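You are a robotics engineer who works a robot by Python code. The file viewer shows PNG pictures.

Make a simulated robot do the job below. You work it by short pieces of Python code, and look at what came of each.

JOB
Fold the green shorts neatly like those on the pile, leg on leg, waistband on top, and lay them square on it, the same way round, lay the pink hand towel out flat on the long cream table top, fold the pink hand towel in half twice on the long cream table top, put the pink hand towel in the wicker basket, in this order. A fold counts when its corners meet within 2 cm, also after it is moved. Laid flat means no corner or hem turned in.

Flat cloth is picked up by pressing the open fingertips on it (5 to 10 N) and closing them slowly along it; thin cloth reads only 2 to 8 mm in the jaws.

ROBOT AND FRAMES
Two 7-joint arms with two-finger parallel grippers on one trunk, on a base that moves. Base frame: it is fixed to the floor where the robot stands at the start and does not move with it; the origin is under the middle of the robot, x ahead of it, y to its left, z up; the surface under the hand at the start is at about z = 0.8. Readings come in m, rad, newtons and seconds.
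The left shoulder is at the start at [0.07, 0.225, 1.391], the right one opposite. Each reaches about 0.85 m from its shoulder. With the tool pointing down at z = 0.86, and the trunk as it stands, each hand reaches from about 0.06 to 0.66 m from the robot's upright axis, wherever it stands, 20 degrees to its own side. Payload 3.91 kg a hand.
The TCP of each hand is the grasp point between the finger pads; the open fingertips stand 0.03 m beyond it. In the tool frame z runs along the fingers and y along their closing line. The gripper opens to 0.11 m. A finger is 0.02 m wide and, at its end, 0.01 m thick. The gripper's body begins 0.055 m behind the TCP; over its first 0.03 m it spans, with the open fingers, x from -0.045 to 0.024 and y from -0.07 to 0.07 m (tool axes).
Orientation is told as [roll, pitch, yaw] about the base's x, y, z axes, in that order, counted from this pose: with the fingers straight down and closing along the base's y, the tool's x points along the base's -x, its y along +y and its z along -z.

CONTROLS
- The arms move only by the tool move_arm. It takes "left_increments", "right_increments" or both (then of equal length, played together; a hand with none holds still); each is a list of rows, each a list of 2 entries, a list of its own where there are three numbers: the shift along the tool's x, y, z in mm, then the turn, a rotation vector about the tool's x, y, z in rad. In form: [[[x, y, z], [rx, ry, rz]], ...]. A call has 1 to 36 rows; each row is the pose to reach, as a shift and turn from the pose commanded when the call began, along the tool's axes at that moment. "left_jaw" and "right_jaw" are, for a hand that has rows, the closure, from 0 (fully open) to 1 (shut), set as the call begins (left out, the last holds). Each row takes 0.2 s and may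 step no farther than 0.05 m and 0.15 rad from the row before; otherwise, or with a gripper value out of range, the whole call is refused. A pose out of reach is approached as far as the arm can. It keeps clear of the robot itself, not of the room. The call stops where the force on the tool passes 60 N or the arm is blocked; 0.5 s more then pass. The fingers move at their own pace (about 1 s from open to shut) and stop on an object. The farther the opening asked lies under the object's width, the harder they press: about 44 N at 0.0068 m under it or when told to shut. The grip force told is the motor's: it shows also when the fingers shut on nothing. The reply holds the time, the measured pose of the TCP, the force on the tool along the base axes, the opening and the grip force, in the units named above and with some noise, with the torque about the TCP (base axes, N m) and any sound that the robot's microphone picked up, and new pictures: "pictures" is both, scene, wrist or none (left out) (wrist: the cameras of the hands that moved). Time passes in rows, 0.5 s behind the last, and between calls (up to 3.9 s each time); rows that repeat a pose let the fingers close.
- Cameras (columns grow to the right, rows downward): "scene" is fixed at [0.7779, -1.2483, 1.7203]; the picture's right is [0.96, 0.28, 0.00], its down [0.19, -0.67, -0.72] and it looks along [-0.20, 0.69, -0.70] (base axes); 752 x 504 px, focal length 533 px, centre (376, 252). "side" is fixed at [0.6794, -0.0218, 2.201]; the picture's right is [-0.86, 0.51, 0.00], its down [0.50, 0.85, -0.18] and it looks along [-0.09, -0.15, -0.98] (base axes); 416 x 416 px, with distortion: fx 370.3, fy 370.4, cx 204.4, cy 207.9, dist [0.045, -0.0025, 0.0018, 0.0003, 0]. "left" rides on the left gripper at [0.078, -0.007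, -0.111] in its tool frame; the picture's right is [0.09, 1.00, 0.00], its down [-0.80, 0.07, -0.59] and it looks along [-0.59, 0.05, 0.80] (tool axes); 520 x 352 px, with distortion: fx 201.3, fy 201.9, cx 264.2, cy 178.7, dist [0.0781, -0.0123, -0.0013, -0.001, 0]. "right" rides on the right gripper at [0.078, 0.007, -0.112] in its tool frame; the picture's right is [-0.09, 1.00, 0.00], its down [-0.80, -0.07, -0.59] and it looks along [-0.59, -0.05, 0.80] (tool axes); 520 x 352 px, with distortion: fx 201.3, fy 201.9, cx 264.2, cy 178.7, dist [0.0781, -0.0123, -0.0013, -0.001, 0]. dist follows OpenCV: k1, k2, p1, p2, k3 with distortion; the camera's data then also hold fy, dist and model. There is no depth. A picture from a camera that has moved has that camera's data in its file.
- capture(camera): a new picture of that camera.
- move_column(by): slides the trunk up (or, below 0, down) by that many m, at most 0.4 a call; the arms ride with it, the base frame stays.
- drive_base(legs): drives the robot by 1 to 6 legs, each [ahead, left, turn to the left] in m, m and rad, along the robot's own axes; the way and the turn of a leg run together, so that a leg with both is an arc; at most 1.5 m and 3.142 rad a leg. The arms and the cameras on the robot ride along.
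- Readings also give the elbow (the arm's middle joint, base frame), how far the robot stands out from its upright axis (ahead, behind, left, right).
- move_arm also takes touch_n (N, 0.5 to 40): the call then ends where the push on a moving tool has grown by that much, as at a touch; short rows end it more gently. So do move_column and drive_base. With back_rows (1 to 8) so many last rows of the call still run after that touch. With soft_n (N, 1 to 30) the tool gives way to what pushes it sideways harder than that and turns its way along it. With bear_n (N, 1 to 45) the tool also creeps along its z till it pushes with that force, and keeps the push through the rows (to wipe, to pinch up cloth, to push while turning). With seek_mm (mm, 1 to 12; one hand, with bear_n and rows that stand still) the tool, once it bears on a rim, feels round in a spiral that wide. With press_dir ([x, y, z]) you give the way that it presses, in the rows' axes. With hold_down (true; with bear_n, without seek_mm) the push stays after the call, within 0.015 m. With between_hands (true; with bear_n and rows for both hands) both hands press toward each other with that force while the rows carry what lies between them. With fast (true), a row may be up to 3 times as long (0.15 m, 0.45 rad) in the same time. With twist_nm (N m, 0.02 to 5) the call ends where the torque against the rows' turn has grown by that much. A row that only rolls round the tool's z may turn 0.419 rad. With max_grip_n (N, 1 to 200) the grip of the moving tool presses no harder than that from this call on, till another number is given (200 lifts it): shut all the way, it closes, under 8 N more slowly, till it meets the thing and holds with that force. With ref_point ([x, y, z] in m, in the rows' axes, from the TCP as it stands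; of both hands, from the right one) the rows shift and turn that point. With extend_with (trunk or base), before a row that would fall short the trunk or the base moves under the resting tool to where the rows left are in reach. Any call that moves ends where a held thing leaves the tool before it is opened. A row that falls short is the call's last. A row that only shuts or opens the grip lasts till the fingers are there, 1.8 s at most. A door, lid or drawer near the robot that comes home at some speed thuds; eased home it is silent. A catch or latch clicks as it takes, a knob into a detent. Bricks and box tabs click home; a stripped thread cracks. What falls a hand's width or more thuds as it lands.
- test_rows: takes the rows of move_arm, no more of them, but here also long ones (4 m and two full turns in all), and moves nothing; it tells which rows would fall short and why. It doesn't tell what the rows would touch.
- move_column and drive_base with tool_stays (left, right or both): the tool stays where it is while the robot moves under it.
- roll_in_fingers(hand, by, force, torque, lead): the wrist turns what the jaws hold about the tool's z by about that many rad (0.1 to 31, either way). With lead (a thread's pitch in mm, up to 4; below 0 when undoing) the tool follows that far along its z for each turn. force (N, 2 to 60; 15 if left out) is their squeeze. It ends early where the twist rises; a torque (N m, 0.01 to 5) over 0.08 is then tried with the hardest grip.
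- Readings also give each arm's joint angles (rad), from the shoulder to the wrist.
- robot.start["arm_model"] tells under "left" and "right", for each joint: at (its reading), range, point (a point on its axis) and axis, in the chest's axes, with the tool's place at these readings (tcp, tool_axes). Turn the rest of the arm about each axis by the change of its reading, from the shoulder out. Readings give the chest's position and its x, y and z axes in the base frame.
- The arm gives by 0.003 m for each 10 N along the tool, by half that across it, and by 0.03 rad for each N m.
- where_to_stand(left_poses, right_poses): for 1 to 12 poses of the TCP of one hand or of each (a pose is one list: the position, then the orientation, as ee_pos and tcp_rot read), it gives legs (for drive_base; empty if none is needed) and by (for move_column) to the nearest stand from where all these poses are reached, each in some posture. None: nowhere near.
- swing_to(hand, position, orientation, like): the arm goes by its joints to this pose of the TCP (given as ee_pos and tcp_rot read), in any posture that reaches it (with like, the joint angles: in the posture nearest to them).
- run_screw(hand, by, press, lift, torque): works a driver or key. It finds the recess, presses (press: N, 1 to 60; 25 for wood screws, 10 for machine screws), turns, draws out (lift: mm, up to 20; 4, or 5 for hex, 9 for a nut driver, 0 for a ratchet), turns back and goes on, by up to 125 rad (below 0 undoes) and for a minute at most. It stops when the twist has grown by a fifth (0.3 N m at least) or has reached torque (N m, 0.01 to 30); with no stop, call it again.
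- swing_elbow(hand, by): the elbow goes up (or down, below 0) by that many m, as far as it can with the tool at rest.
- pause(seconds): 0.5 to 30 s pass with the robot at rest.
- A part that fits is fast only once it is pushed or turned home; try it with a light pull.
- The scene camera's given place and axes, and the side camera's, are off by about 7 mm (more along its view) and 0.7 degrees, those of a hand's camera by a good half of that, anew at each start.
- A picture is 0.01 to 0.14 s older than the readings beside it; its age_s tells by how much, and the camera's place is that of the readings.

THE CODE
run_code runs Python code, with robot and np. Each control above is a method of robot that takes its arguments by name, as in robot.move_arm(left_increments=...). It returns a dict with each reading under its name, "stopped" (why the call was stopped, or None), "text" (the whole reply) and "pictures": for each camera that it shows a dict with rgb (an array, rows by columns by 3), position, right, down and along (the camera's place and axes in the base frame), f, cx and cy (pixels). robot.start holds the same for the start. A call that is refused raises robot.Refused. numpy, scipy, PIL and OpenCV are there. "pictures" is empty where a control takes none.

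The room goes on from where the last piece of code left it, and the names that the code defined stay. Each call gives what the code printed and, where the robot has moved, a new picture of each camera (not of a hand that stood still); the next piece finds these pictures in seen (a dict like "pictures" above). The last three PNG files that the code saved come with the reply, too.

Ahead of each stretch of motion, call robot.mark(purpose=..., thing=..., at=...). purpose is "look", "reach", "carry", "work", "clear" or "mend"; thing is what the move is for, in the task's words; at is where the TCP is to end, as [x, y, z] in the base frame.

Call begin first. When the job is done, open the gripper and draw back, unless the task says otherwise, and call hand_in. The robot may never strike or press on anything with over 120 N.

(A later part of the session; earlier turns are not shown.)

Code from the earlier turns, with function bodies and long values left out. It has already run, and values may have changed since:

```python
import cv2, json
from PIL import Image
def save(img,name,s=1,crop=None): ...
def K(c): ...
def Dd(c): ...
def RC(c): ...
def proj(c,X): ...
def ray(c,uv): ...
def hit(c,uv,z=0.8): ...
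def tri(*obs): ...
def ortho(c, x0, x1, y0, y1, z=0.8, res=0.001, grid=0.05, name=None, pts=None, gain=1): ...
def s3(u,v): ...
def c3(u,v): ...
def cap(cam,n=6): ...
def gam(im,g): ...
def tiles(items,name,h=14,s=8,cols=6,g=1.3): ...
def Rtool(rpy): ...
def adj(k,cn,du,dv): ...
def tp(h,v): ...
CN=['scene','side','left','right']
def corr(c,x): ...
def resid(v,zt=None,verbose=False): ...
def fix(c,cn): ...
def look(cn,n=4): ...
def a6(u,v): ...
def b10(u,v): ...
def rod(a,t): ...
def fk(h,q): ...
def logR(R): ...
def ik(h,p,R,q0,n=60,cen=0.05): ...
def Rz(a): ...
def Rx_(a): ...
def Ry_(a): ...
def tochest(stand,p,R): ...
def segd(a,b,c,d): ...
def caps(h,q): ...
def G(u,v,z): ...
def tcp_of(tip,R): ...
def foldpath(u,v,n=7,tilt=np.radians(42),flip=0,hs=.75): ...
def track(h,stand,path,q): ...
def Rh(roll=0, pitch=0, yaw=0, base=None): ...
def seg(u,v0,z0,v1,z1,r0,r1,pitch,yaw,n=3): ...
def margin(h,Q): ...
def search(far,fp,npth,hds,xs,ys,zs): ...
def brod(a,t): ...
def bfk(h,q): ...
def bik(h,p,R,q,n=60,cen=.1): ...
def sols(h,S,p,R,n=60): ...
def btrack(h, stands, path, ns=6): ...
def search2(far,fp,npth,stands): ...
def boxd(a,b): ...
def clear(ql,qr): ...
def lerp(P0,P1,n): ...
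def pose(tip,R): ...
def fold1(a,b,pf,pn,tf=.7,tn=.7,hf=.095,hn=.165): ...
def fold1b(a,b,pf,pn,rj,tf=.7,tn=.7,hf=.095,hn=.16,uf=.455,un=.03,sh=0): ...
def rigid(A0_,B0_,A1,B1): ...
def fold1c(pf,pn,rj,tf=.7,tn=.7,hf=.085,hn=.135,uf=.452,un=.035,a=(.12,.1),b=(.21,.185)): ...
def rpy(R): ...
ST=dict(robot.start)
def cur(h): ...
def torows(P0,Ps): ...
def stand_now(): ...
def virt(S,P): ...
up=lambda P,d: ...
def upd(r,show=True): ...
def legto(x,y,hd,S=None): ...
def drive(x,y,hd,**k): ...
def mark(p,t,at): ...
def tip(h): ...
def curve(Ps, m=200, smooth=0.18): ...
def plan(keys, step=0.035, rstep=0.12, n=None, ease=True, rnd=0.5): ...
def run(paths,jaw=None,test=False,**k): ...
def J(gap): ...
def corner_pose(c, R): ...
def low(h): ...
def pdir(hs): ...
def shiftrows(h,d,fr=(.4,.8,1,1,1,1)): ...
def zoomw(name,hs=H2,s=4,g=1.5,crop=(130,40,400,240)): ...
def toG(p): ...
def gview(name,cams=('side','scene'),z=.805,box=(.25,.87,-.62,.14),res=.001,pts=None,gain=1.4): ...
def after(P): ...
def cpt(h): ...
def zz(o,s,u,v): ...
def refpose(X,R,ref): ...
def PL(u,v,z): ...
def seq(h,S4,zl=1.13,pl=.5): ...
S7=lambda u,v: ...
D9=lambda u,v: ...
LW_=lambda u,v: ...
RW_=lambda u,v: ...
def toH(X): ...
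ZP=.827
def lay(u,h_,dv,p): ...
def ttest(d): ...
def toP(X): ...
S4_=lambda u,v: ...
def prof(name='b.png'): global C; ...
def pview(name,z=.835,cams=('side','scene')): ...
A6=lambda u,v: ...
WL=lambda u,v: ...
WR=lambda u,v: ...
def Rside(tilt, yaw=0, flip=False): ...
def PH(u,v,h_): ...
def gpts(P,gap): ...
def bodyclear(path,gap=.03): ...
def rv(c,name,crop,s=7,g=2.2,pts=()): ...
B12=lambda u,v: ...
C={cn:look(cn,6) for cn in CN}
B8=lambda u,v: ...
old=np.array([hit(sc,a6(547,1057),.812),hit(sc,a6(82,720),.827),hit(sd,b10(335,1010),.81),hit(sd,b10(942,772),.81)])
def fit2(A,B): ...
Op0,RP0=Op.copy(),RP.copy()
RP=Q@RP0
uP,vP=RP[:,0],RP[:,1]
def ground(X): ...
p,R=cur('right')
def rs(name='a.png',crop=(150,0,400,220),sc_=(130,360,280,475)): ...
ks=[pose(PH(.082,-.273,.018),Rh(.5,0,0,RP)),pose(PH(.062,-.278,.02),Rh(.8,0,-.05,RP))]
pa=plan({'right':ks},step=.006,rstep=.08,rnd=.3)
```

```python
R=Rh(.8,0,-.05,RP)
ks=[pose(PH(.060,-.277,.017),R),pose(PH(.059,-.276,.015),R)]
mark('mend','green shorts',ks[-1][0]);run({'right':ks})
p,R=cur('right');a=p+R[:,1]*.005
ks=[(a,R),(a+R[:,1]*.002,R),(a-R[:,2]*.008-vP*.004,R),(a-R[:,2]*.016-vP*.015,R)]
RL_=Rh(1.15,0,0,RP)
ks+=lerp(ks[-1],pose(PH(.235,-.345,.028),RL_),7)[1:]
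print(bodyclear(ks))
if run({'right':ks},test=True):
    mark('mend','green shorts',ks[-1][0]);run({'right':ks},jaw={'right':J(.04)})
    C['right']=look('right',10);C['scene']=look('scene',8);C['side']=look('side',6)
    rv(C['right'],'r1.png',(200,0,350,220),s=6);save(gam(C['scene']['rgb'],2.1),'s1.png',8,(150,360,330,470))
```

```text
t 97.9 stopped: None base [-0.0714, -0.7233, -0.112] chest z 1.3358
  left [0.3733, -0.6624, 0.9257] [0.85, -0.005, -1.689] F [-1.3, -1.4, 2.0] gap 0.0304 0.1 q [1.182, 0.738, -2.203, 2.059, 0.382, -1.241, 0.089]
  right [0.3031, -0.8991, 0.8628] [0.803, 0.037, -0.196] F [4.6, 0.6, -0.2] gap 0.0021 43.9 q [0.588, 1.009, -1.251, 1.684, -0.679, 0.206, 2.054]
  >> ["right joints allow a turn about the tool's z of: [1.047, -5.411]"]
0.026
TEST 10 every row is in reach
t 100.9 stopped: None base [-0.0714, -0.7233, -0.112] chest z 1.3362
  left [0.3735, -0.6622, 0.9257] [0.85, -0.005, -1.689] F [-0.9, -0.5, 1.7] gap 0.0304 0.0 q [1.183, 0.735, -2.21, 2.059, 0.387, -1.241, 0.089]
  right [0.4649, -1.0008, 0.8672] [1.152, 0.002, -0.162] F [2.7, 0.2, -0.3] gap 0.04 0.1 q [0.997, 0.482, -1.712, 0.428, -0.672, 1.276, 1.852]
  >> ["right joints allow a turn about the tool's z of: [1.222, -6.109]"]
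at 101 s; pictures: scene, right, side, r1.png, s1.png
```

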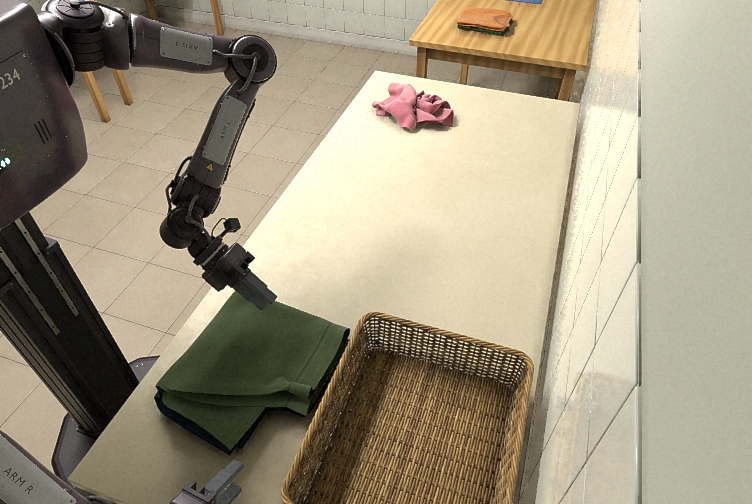

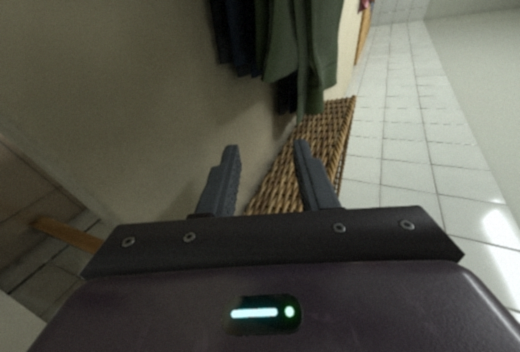

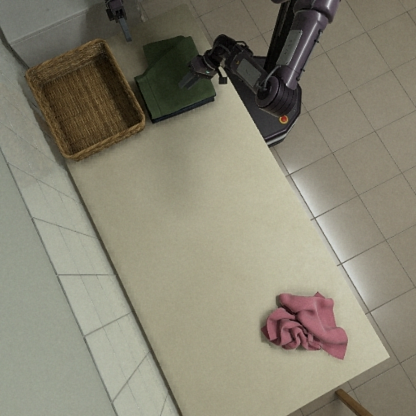

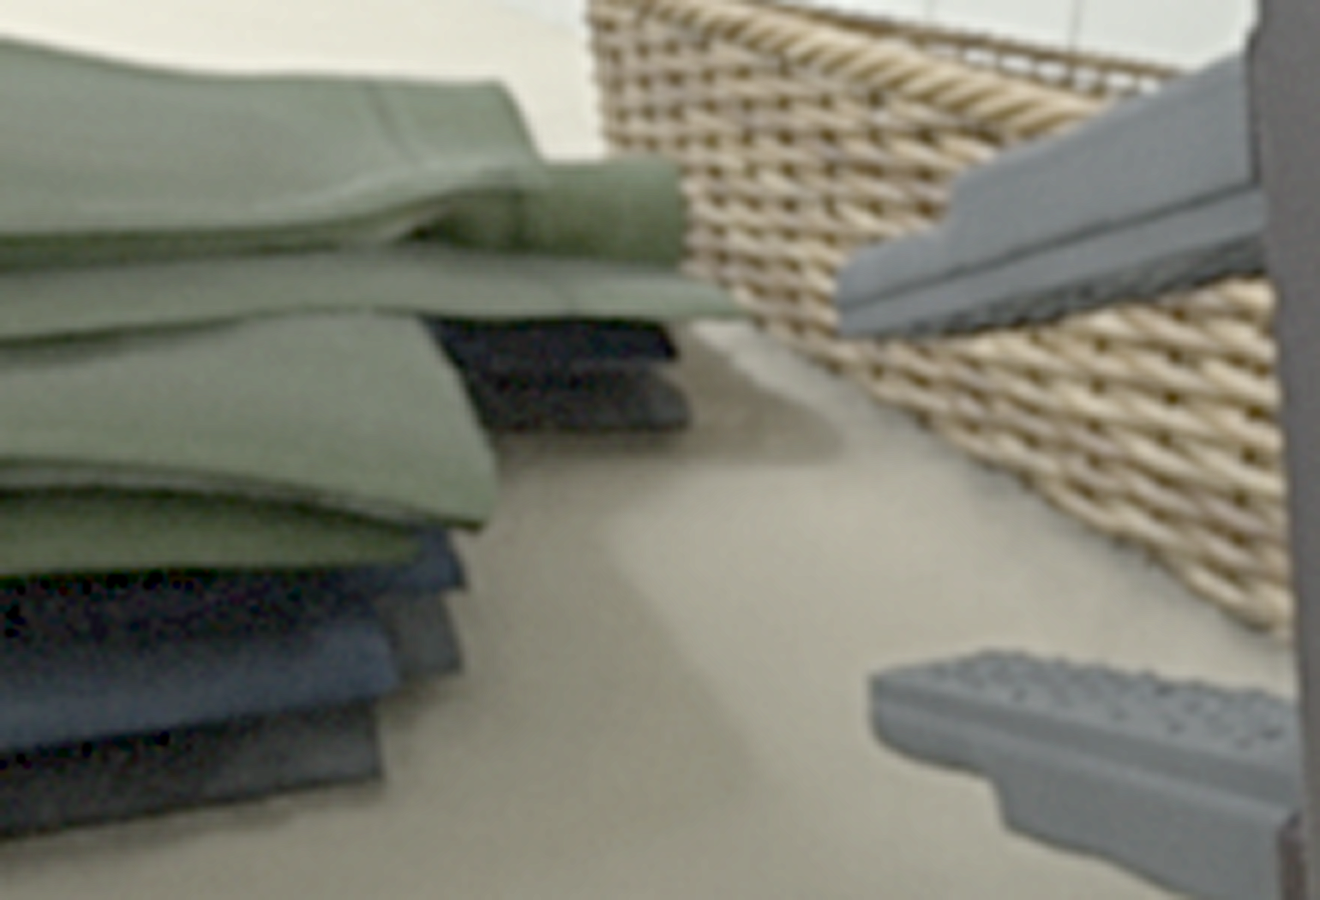

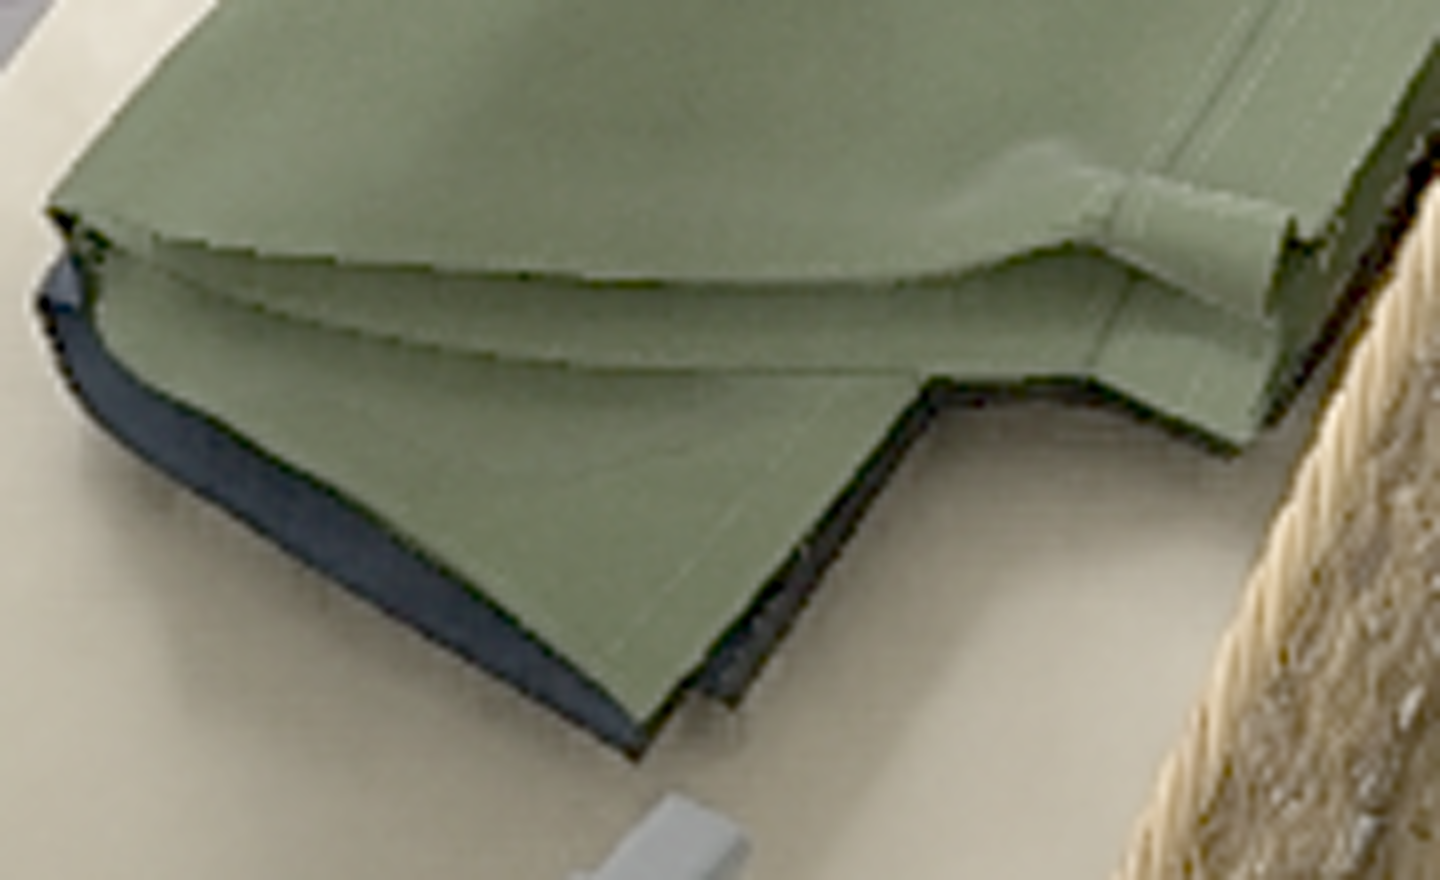

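```python
C['left']=look('left',8)
S8=lambda u,v:zz((150,360),8,u,v)
def RR6(u,v): return zz((200,0),6,900-1-v,u)
save(gam(C['side']['rgb'],1.8),'s2.png',10,(120,20,235,135))
new2=np.array([hit(C['scene'],S8(637,763),.812),hit(C['scene'],S8(36,300),.827)])
th,Q,t,e=fit2(old[:2],new2);print(np.degrees(th),e,Q@old.mean(0)+t-old.mean(0))
Op=Q@Op0+t;RP=Q@RP0;uP,vP=RP[:,0],RP[:,1]
PILE=[PL(0,0,0),PL(0,-.272,0),PL(.263,.003,0),PL(.262,-.185,0),PL(.195,-.283,0),PL(.183,-.30,0)]
for n,o in [('R hem',[('scene',S8(643,727)),('right',RR6(487,527))]),
            ('pile hem',[('scene',S8(633,752)),('right',RR6(398,685))]),
            ('L waist tip',[('scene',S8(1288,215)),('right',RR6(675,158))]),
            ('L loop out',[('scene',S8(1262,315)),('right',RR6(686,262))]),
            ('L band seam',[('scene',S8(1125,178)),('right',RR6(520,165))]),
            ('R waist',[('scene',S8(1245,447)),('right',RR6(752,315))]),
            ('R band seam',[('scene',S8(1092,372)),('right',RR6(583,312))]),
            ]:
    X,e=tri(*[(C[c],uv) for c,uv in o]);print(n,toP(X),e)
for h_ in(0,.004): print('L hem',toP(hit(C['right'],RR6(420,555),ZP+h_)))
save(gam(C['left']['rgb'],2),'l1.png',8,(230,50,370,220))
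```

```text
-1.6764216938042589 [[-0.0004  0.0001]
 [ 0.0004 -0.0001]] [0.0055 0.0124 0.    ]
R hem [ 0.193  -0.302   0.0117] [array([0.1, 0.2]), array([ 0.3, -0.5])]
pile hem [ 0.1833 -0.3001 -0.012 ] [array([-0.1, -0.1]), array([-0.1,  0.2])]
L waist tip [ 0.2683 -0.1514  0.0377] [array([0.7, 1.1]), array([ 1. , -1.4])]
L loop out [ 0.2671 -0.1654  0.0151] [array([0.6, 1.1]), array([ 0.9, -1.4])]
L band seam [ 0.2301 -0.1576  0.0346] [array([1.2, 1.6]), array([ 1.8, -2.7])]
R waist [ 0.2756 -0.1912  0.0083] [array([0.1, 0.1]), array([ 0.1, -0.2])]
R band seam [ 0.2363 -0.1906  0.009 ] [array([0.4, 0.7]), array([ 0.7, -1.1])]
L hem [ 0.1885 -0.2854  0.    ]
L hem [ 0.1871 -0.2934  0.004 ]
at 101 s; pictures: s2.png, l1.png
```

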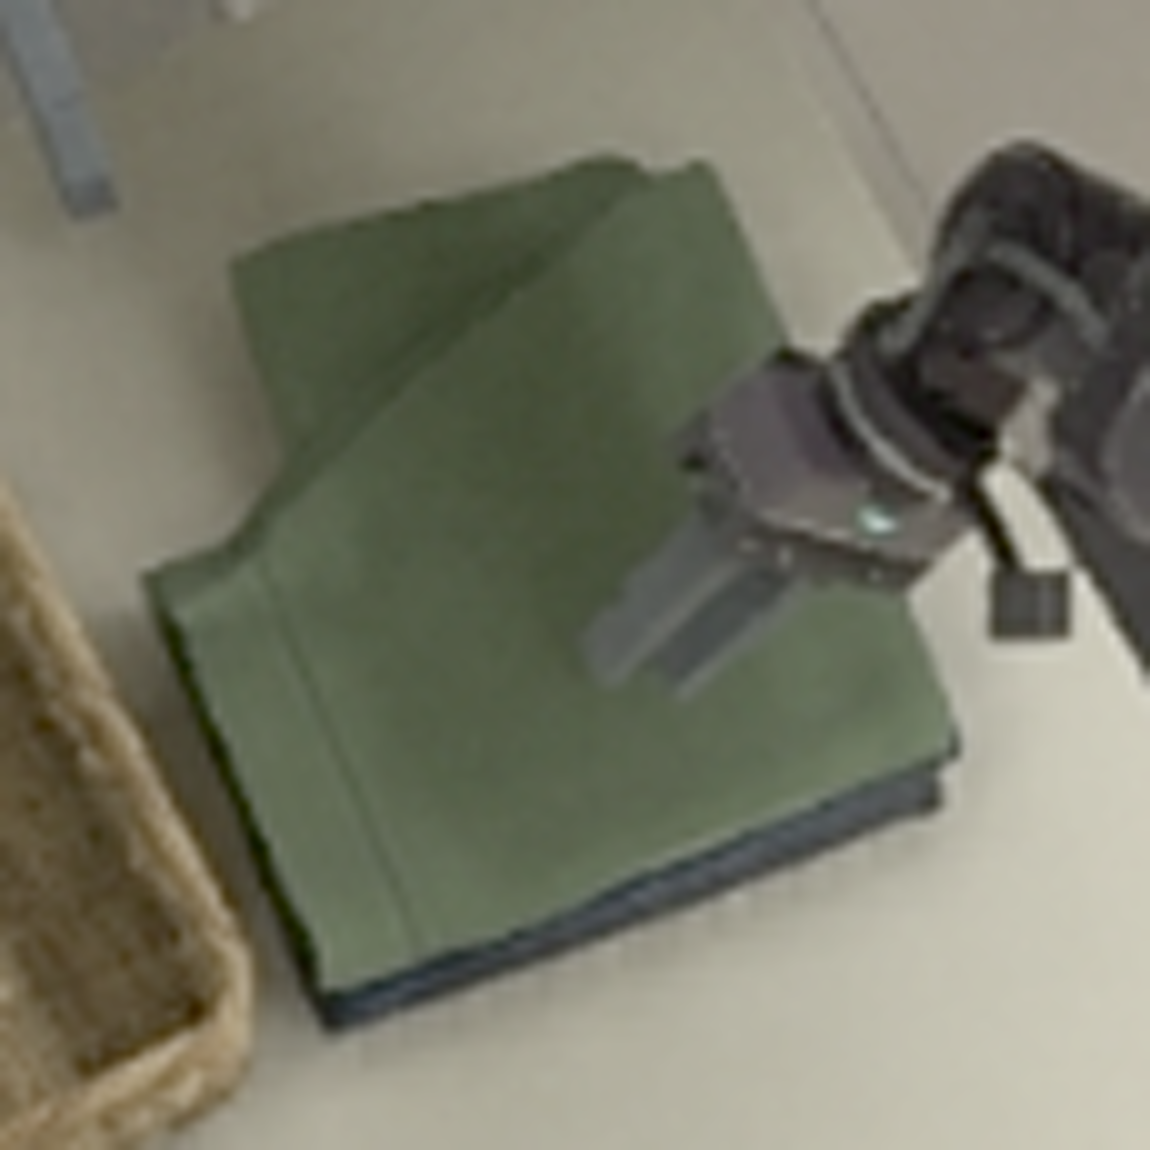

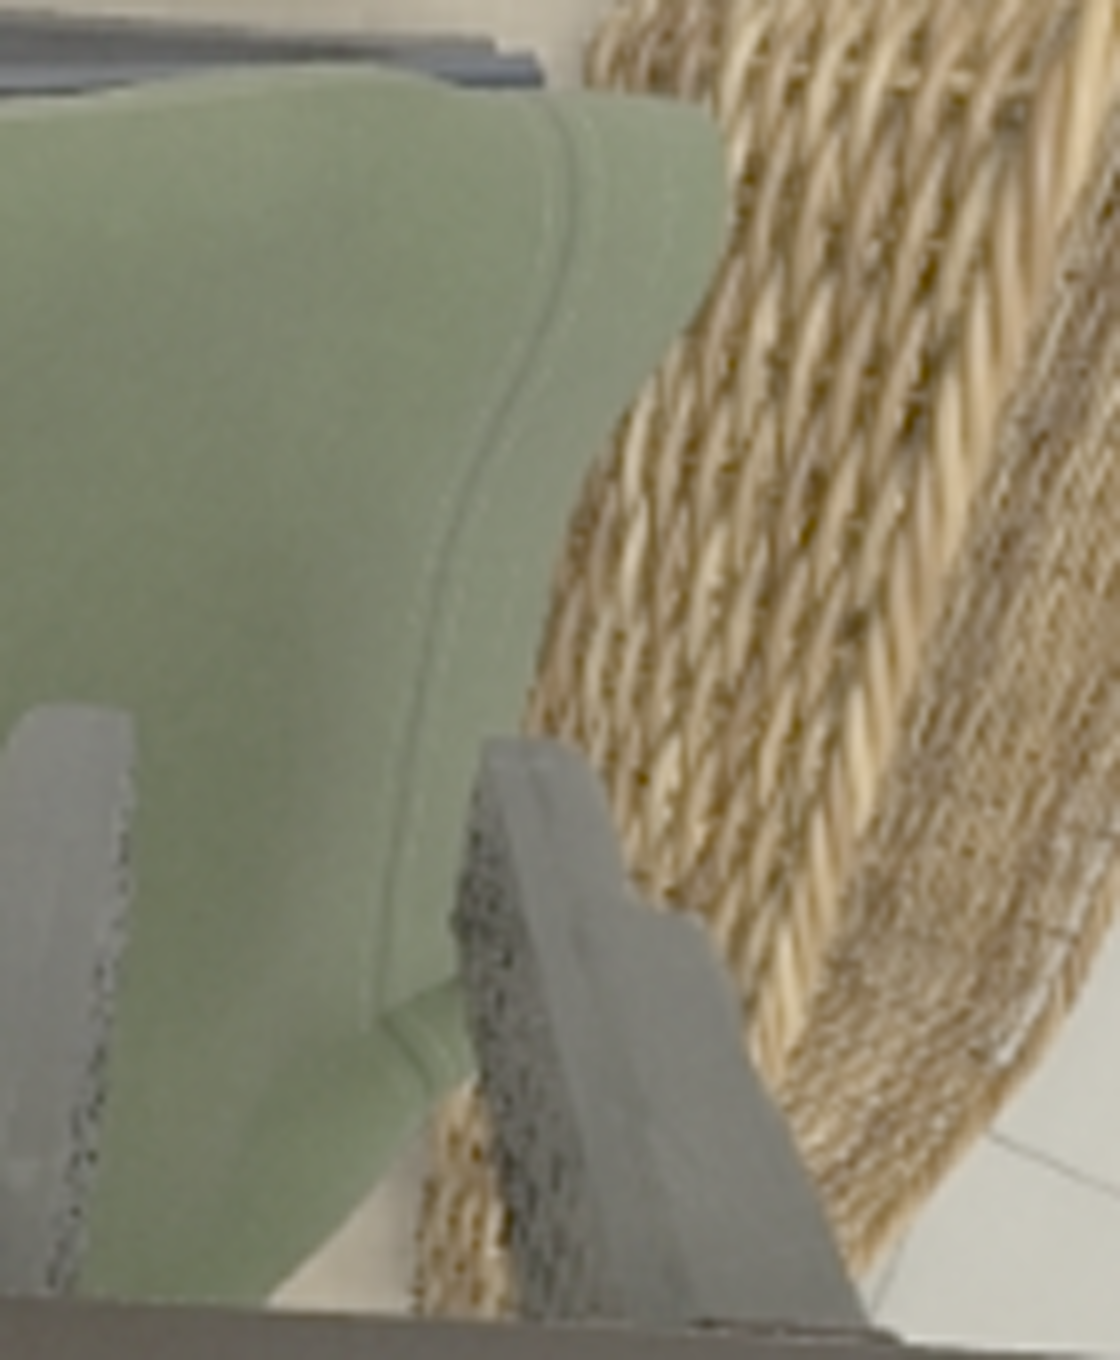

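```python
PW=.22
def ground(X):
    q=RP0.T@(np.array(X)-Op0)
    if q[0]>.292-.06*min(q[1],0)*(q[1]<-.1) and -.38<q[1]<.04: return .892
    q=toP(X)
    if -.01<q[0]<.28 and -.2<q[1]<.01: return .862
    if -.01<q[0]<.2 and -.31<q[1]<.01: return .846
    return .80
gW=pose(PH(.254,-.155,.0205),Rh(0,PW,0,RP))
ks=[pose(PH(.24,-.25,.085),Rh(.6,.15,0,RP)),up(gW,.04),gW]
pa=plan({'right':ks},step=.03,rstep=.12,rnd=.4);print(bodyclear(pa['right']))
w1=[pose(PH(.243,-.15,.05),Rh(.6,PW,0,RP)),pose(PH(.222,-.133,.075),Rh(1.4,PW,0,RP)),pose(PH(.24,-.16,.05),Rh(1.25,PW,0,RP)),pose(PH(.251,-.173,.022),Rh(1.0,PW,0,RP))]
print([bodyclear([w]) for w in w1]);print(ttest({'right':pa['right']+w1}))
if run(pa,test=True):
    mark('mend','green shorts',gW[0]);run(pa,jaw={'right':J(.04)})
    C['right']=look('right',8);save(gam(C['right']['rgb'],2.1),'r1.png',5,(150,20,400,220))
```

```text
0.032
[np.float64(0.08), np.float64(0.0), np.float64(-0.011), np.float64(0.032)]
every row is in reach
TEST 14 every row is in reach
t 104.7 stopped: None base [-0.0714, -0.7233, -0.112] chest z 1.3364
  left [0.3737, -0.6611, 0.9256] [0.85, -0.007, -1.69] F [-1.9, -0.8, 1.0] gap 0.0304 0.1 q [1.185, 0.735, -2.211, 2.059, 0.389, -1.243, 0.089]
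  right [0.5095, -0.7931, 0.8759] [-0.007, -0.218, -0.15] F [1.7, -1.8, 1.4] gap 0.04 0.1 q [1.175, 0.045, -1.585, 0.843, -1.112, -0.431, 2.316]
  >> ["right joints allow a turn about the tool's z of: [2.618, -5.934]"]
at 106 s; pictures: scene, right, side, r1.png
```

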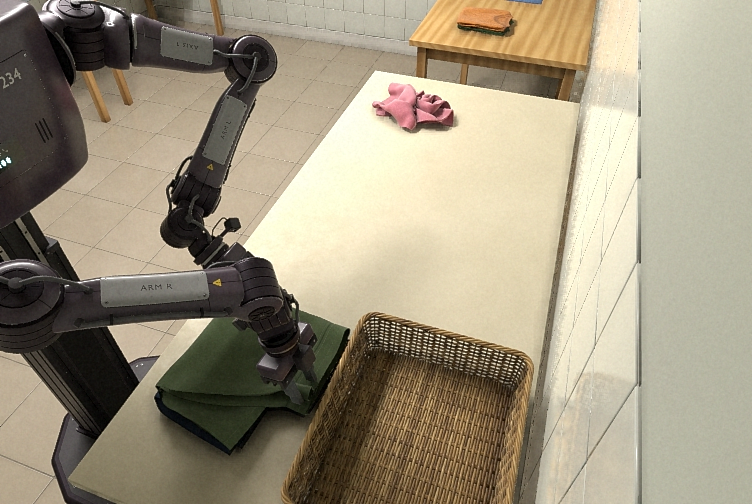

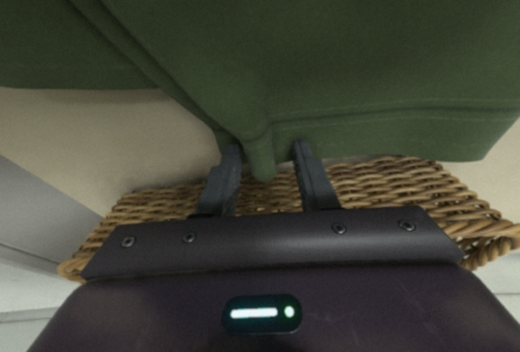

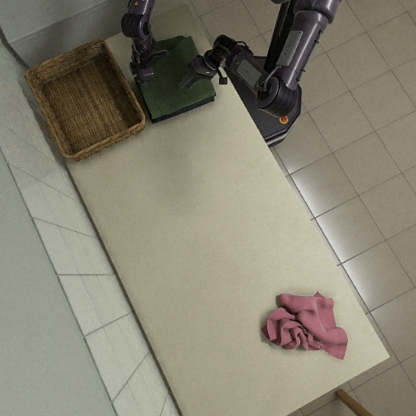

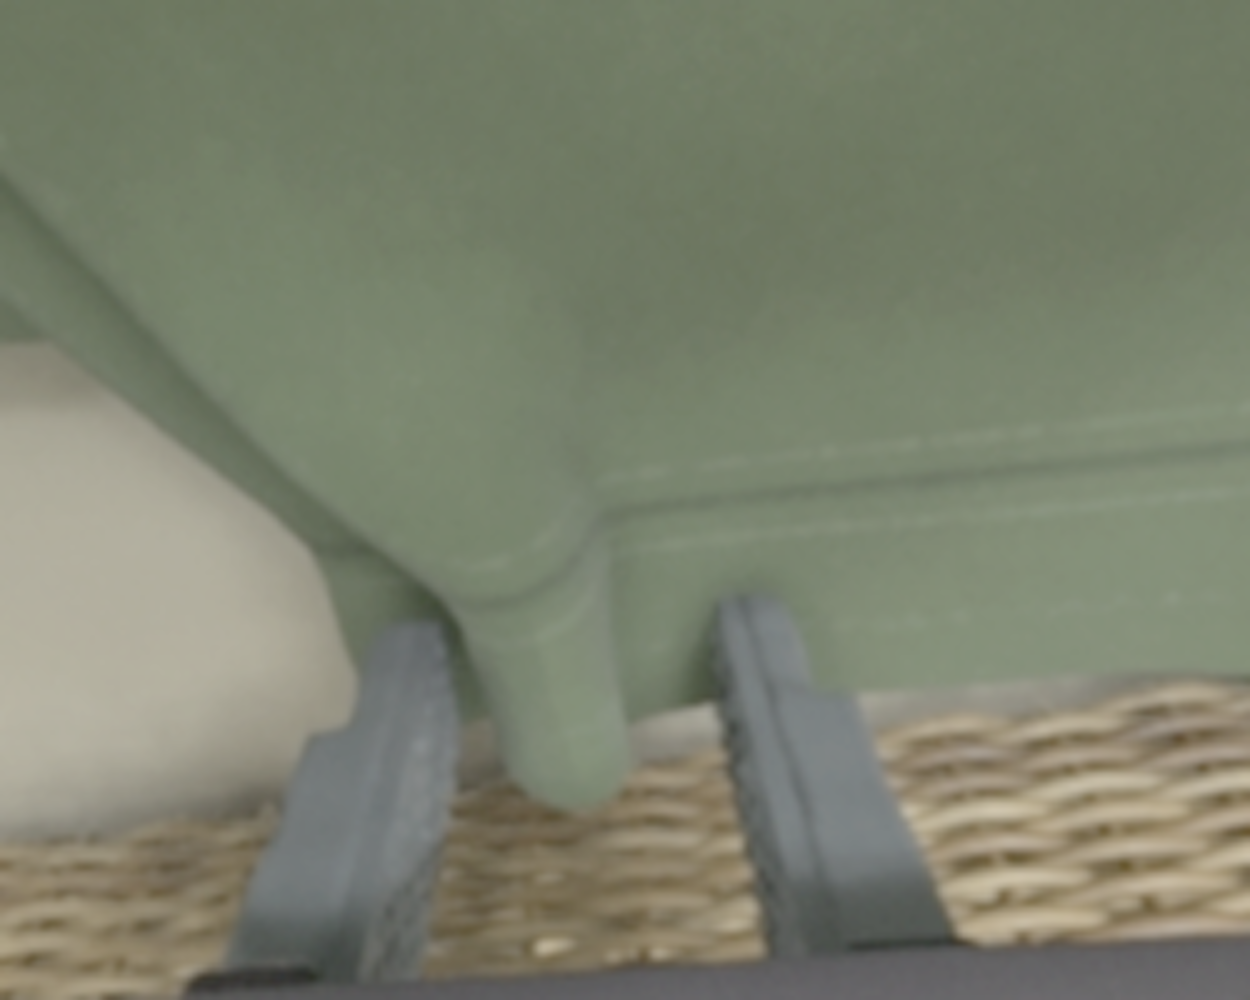

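```python
run({'right':[cur('right')]*2},jaw={'right':1})
w1=[pose(PH(.245,-.15,.05),Rh(.55,PW,0,RP)),pose(PH(.222,-.135,.085),Rh(1.38,PW,0,RP))]
pa=plan({'right':w1},step=.015,rstep=.12,rnd=.4);print(bodyclear(pa['right']))
if ST['right_finger_gap']>.001 and run(pa,test=True):
    mark('mend','green shorts',w1[-1][0]);run(pa)
    C['right']=look('right',8);save(gam(C['right']['rgb'],2.1),'r1.png',4,(130,0,420,220));save(gam(look('scene')['rgb'],2.1),'s1.png',5,(140,280,380,470))
```

```text
t 107.0 stopped: None base [-0.0714, -0.7233, -0.112] chest z 1.3364
  left [0.3736, -0.6612, 0.9256] [0.85, -0.007, -1.69] F [-1.9, -0.9, 1.1] gap 0.0304 0.0 q [1.185, 0.735, -2.211, 2.059, 0.389, -1.243, 0.089]
  right [0.5094, -0.7938, 0.876] [-0.007, -0.216, -0.15] F [1.9, -1.8, 1.3] gap 0.0029 43.9 q [1.175, 0.047, -1.585, 0.845, -1.114, -0.429, 2.316]
  >> ["right joints allow a turn about the tool's z of: [2.618, -5.934]"]
0.012
TEST 14 every row is in reach
t 110.9 stopped: None base [-0.0714, -0.7233, -0.112] chest z 1.3363
  left [0.3735, -0.6619, 0.9257] [0.85, -0.005, -1.689] F [-1.8, -0.9, 0.9] gap 0.0304 0.0 q [1.183, 0.735, -2.208, 2.059, 0.386, -1.241, 0.089]
  right [0.4769, -0.7966, 0.9171] [1.382, -0.045, -0.372] F [2.0, 0.3, 0.3] gap 0.0029 43.7 q [0.654, 0.543, -1.159, 1.138, -0.382, 0.635, 2.077]
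  >> ["right joints allow a turn about the tool's z of: [1.92, -6.109]"]
at 111 s; pictures: scene, right, side, r1.png, s1.png
```

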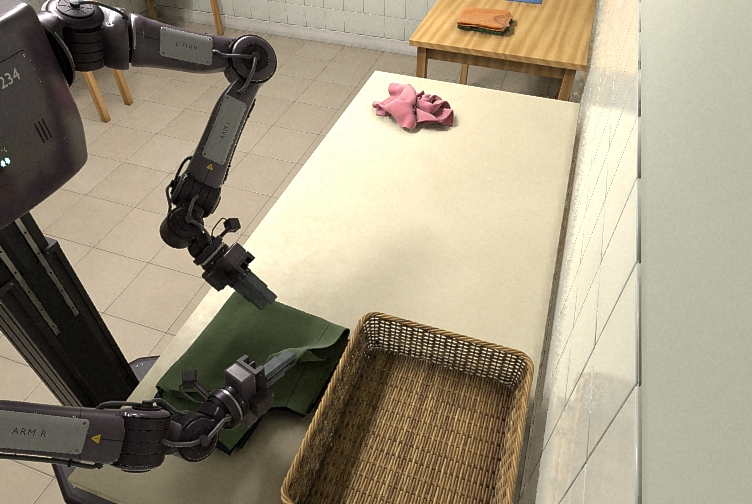

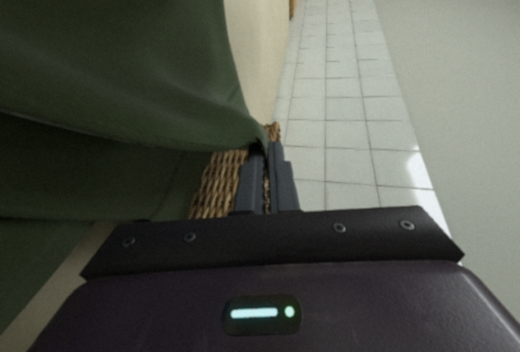

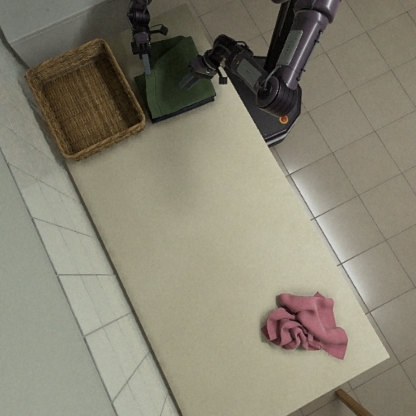

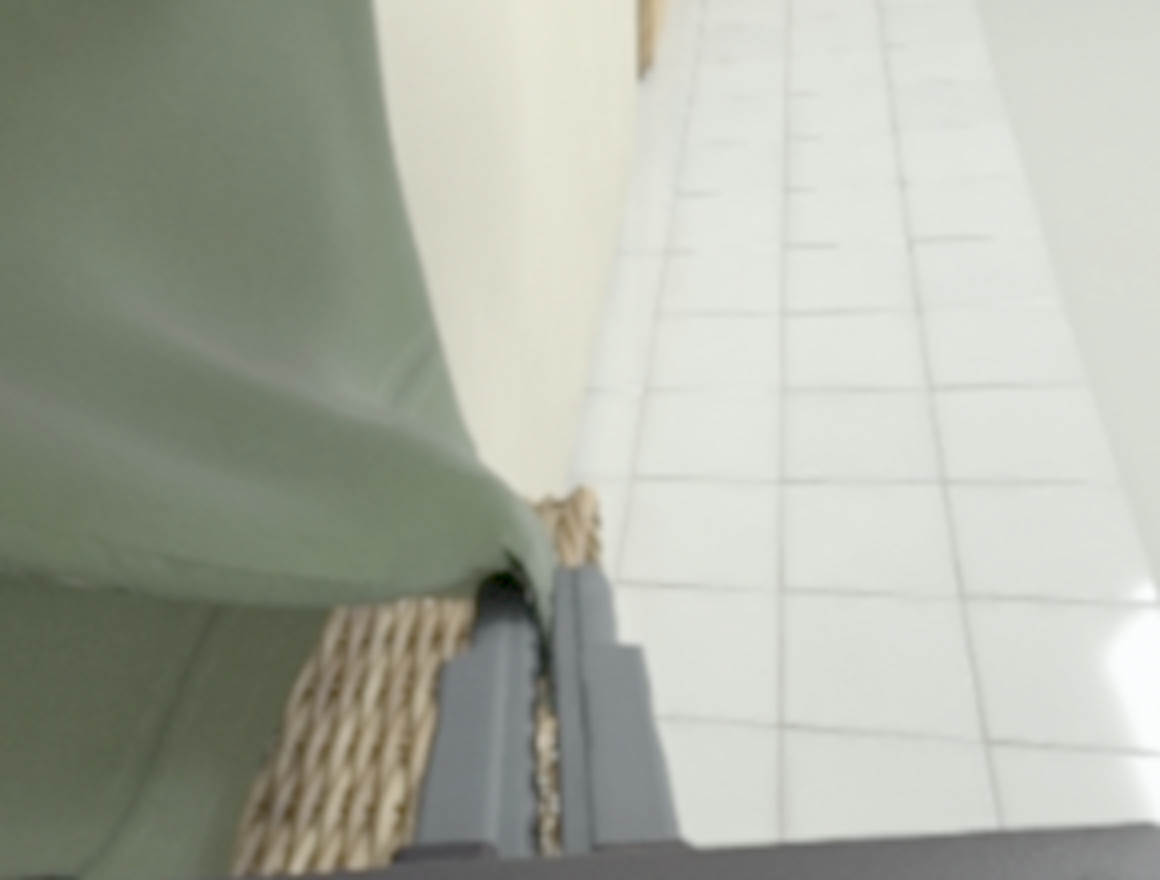

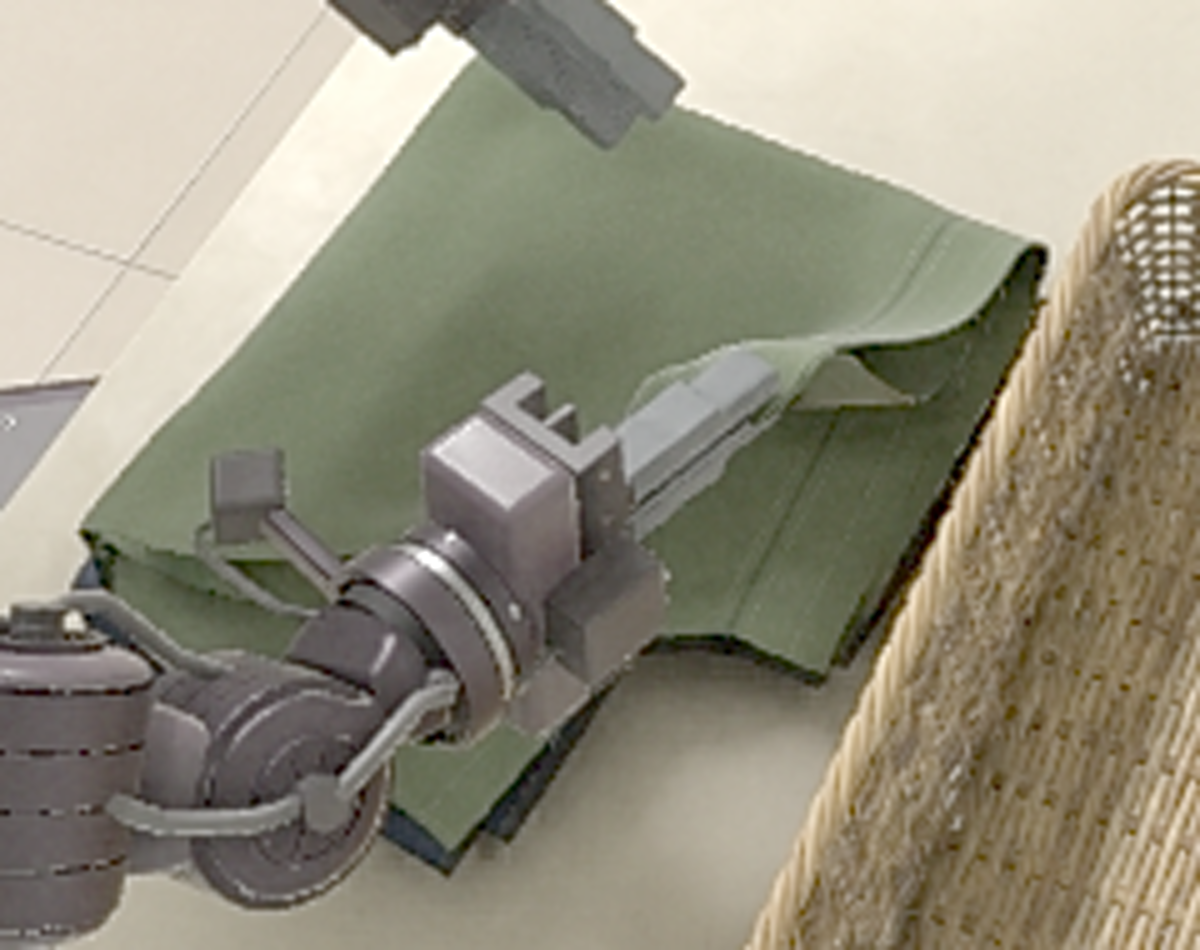

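```python
w2=[pose(PH(.24,-.158,.06),Rh(1.12,PW,0,RP)),pose(PH(.251,-.172,.024),Rh(.95,PW,0,RP))]
pa=plan({'right':w2},step=.012,rstep=.1,rnd=.4);print(bodyclear(pa['right']))
if run(pa,test=True):
    mark('mend','green shorts',w2[-1][0]);run(pa)
    C={cn:look(cn,6) for cn in CN};save(gam(C['right']['rgb'],2.1),'r1.png',4,(130,0,420,220));save(gam(C['scene']['rgb'],2.1),'s1.png',7,(210,300,370,460));pview('p1.png')
```

```text
0.01
TEST 8 every row is in reach
t 112.8 stopped: None base [-0.0714, -0.7233, -0.112] chest z 1.3357
  left [0.3734, -0.6618, 0.9257] [0.85, -0.005, -1.689] F [-1.8, -0.9, 1.1] gap 0.0304 0.0 q [1.183, 0.737, -2.208, 2.061, 0.386, -1.243, 0.089]
  right [0.5007, -0.8326, 0.8687] [0.969, -0.127, -0.328] F [1.9, 1.5, 1.9] gap 0.0029 43.5 q [0.848, 0.531, -1.346, 1.066, -0.518, 0.36, 2.053]
  >> ["right joints allow a turn about the tool's z of: [2.269, -5.934]"]
at 113 s; pictures: scene, right, side, r1.png, s1.png, p1.png
```

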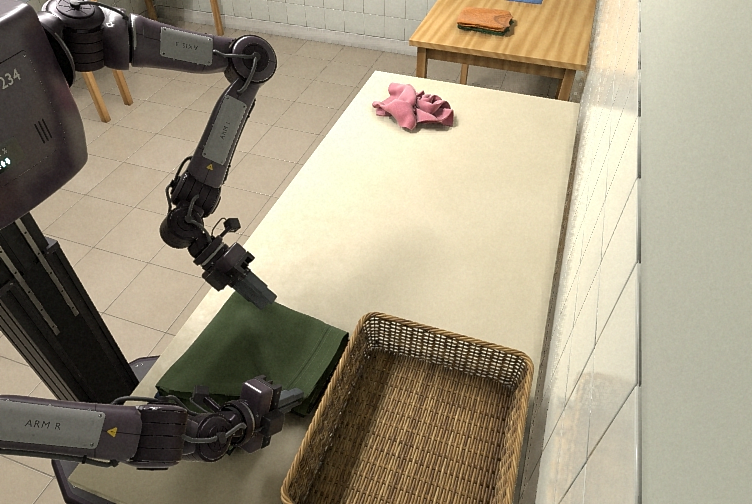

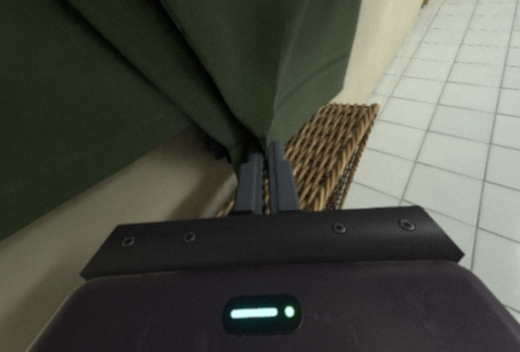

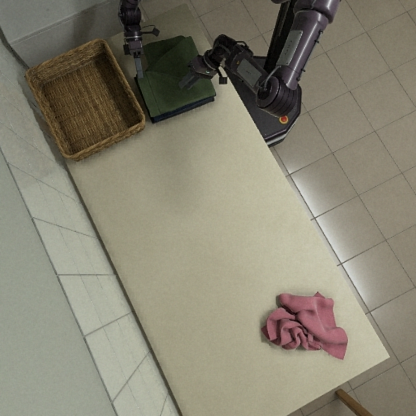

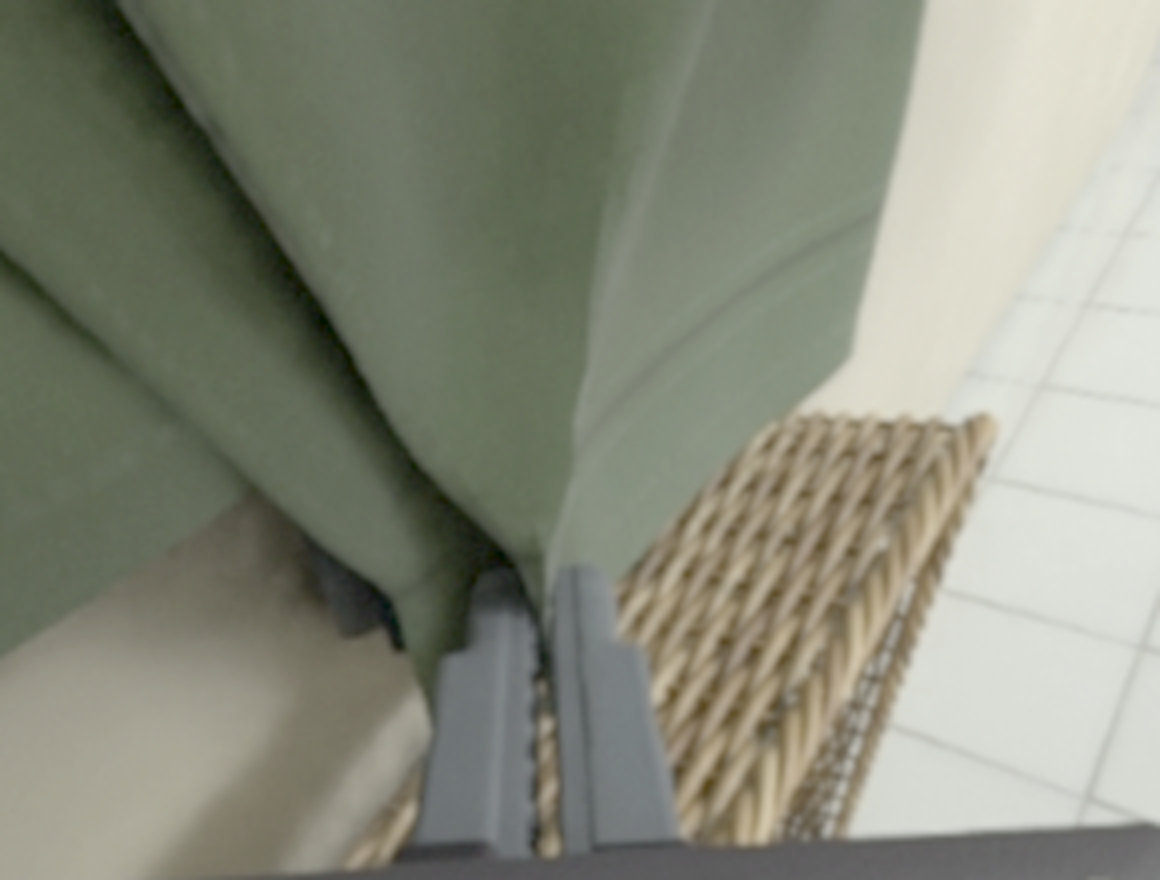

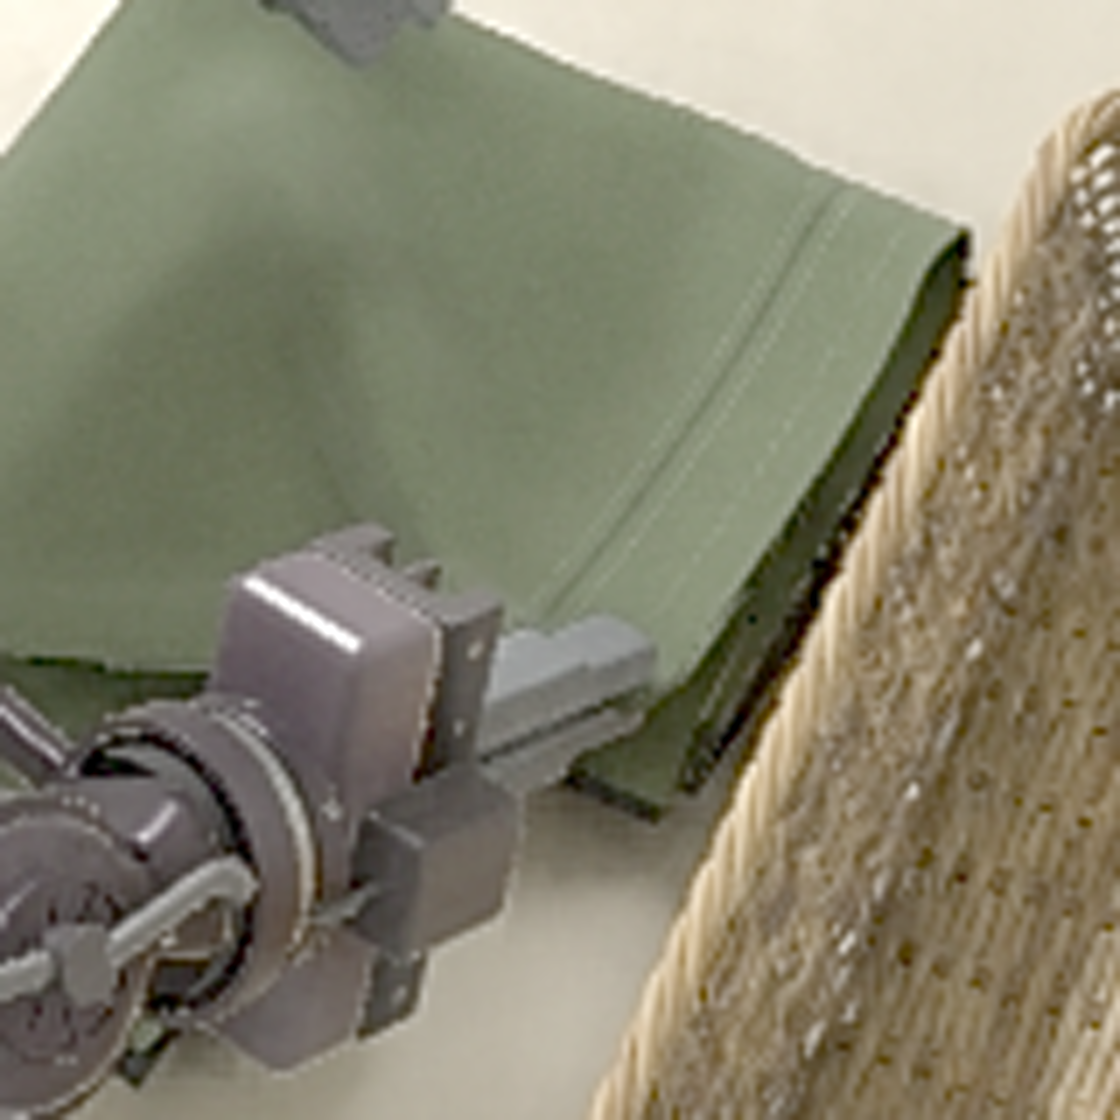

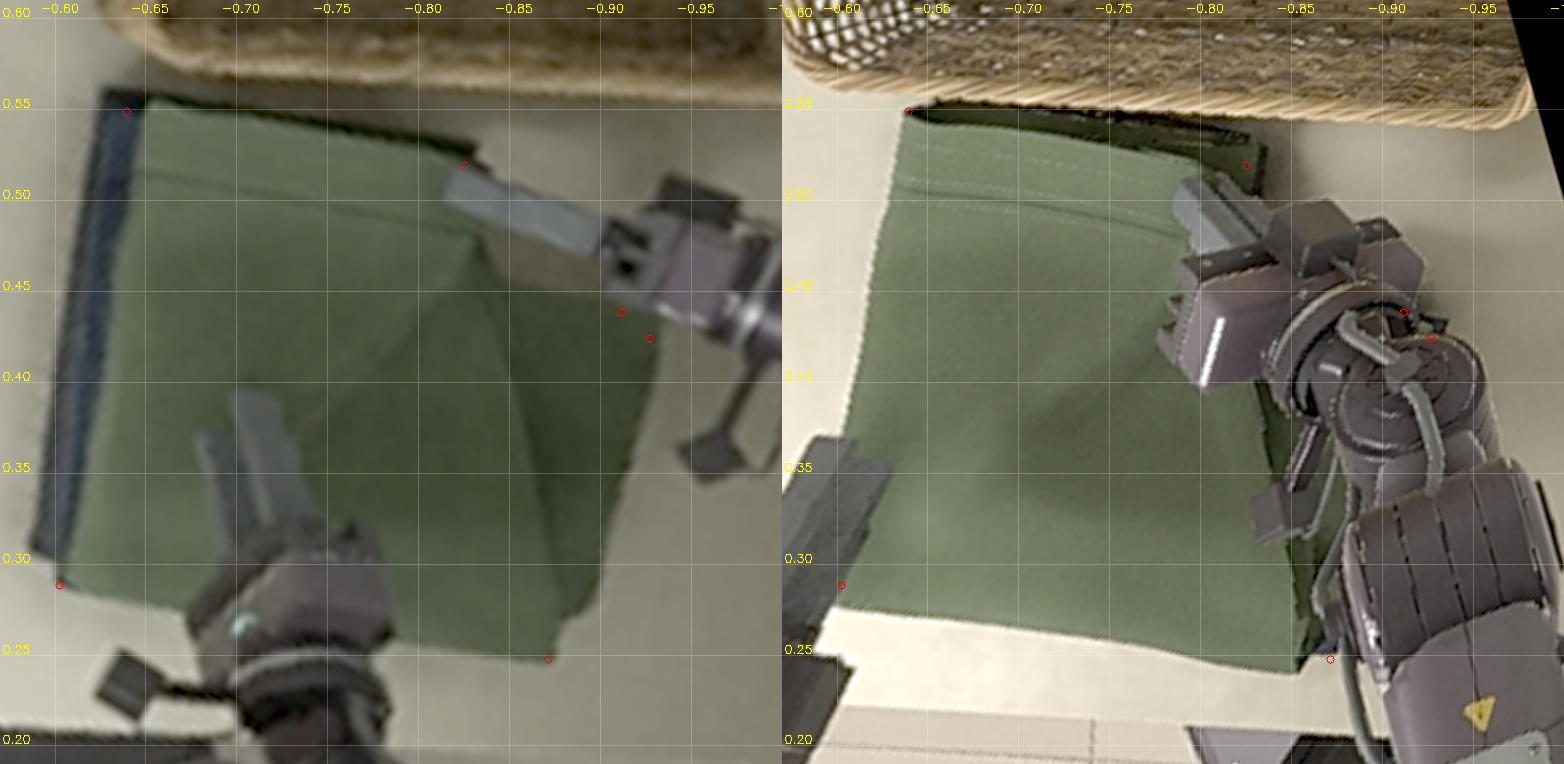

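```python
import inspect
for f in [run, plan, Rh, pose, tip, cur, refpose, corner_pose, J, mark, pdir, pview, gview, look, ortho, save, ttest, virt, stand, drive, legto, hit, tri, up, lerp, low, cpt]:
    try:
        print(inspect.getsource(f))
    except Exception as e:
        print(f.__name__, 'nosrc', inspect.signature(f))
print(cur('right'), tip('right'))
print(ST.keys() if hasattr(ST,'keys') else ST)
```

```text
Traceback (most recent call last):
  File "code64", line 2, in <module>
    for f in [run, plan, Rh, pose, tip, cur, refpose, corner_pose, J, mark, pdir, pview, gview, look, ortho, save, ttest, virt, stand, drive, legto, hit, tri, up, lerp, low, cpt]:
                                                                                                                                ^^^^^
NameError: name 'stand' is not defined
at 113 s; pictures: none, as the robot has not moved
```

```python
import inspect
print(cur('right'), tip('right'))
print(ST.keys())
print(PILE)
rs('a1.png')
pview('a2.png')
```

```text
(array([ 0.5007, -0.8326,  0.8687]), array([[-0.9391,  0.0835,  0.3334],
       [ 0.3196,  0.5696,  0.7573],
       [-0.1267,  0.8177, -0.5616]])) [ 0.5107 -0.8099  0.8519]
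dict_keys(['stopped', 'text', 'clock', 'left_ee_pos', 'left_tcp_rot', 'left_force', 'left_wrist_torque', 'left_finger_gap', 'left_finger_force', 'left_joint angles', 'left_elbow', 'right_ee_pos', 'right_tcp_rot', 'right_force', 'right_wrist_torque', 'right_finger_gap', 'right_finger_force', 'right_joint angles', 'right_elbow', 'trunk travel left (down, up)', 'robot x, y, heading', 'stands out', 'chest position', 'chest axes', 'pictures', 'arm_model', "left joints allow a turn about the tool's z of", "right joints allow a turn about the tool's z of", 'left_mean force', 'right_mean force'])
[array([ 0.2884, -0.6026,  0.    ]), array([ 0.2474, -0.8715,  0.    ]), array([ 0.5489, -0.6393,  0.    ]), array([ 0.5195, -0.825 ,  0.    ]), array([ 0.4385, -0.9117,  0.    ]), array([ 0.4241, -0.9267,  0.    ])]
at 113 s; pictures: a1.png, a2.png
```

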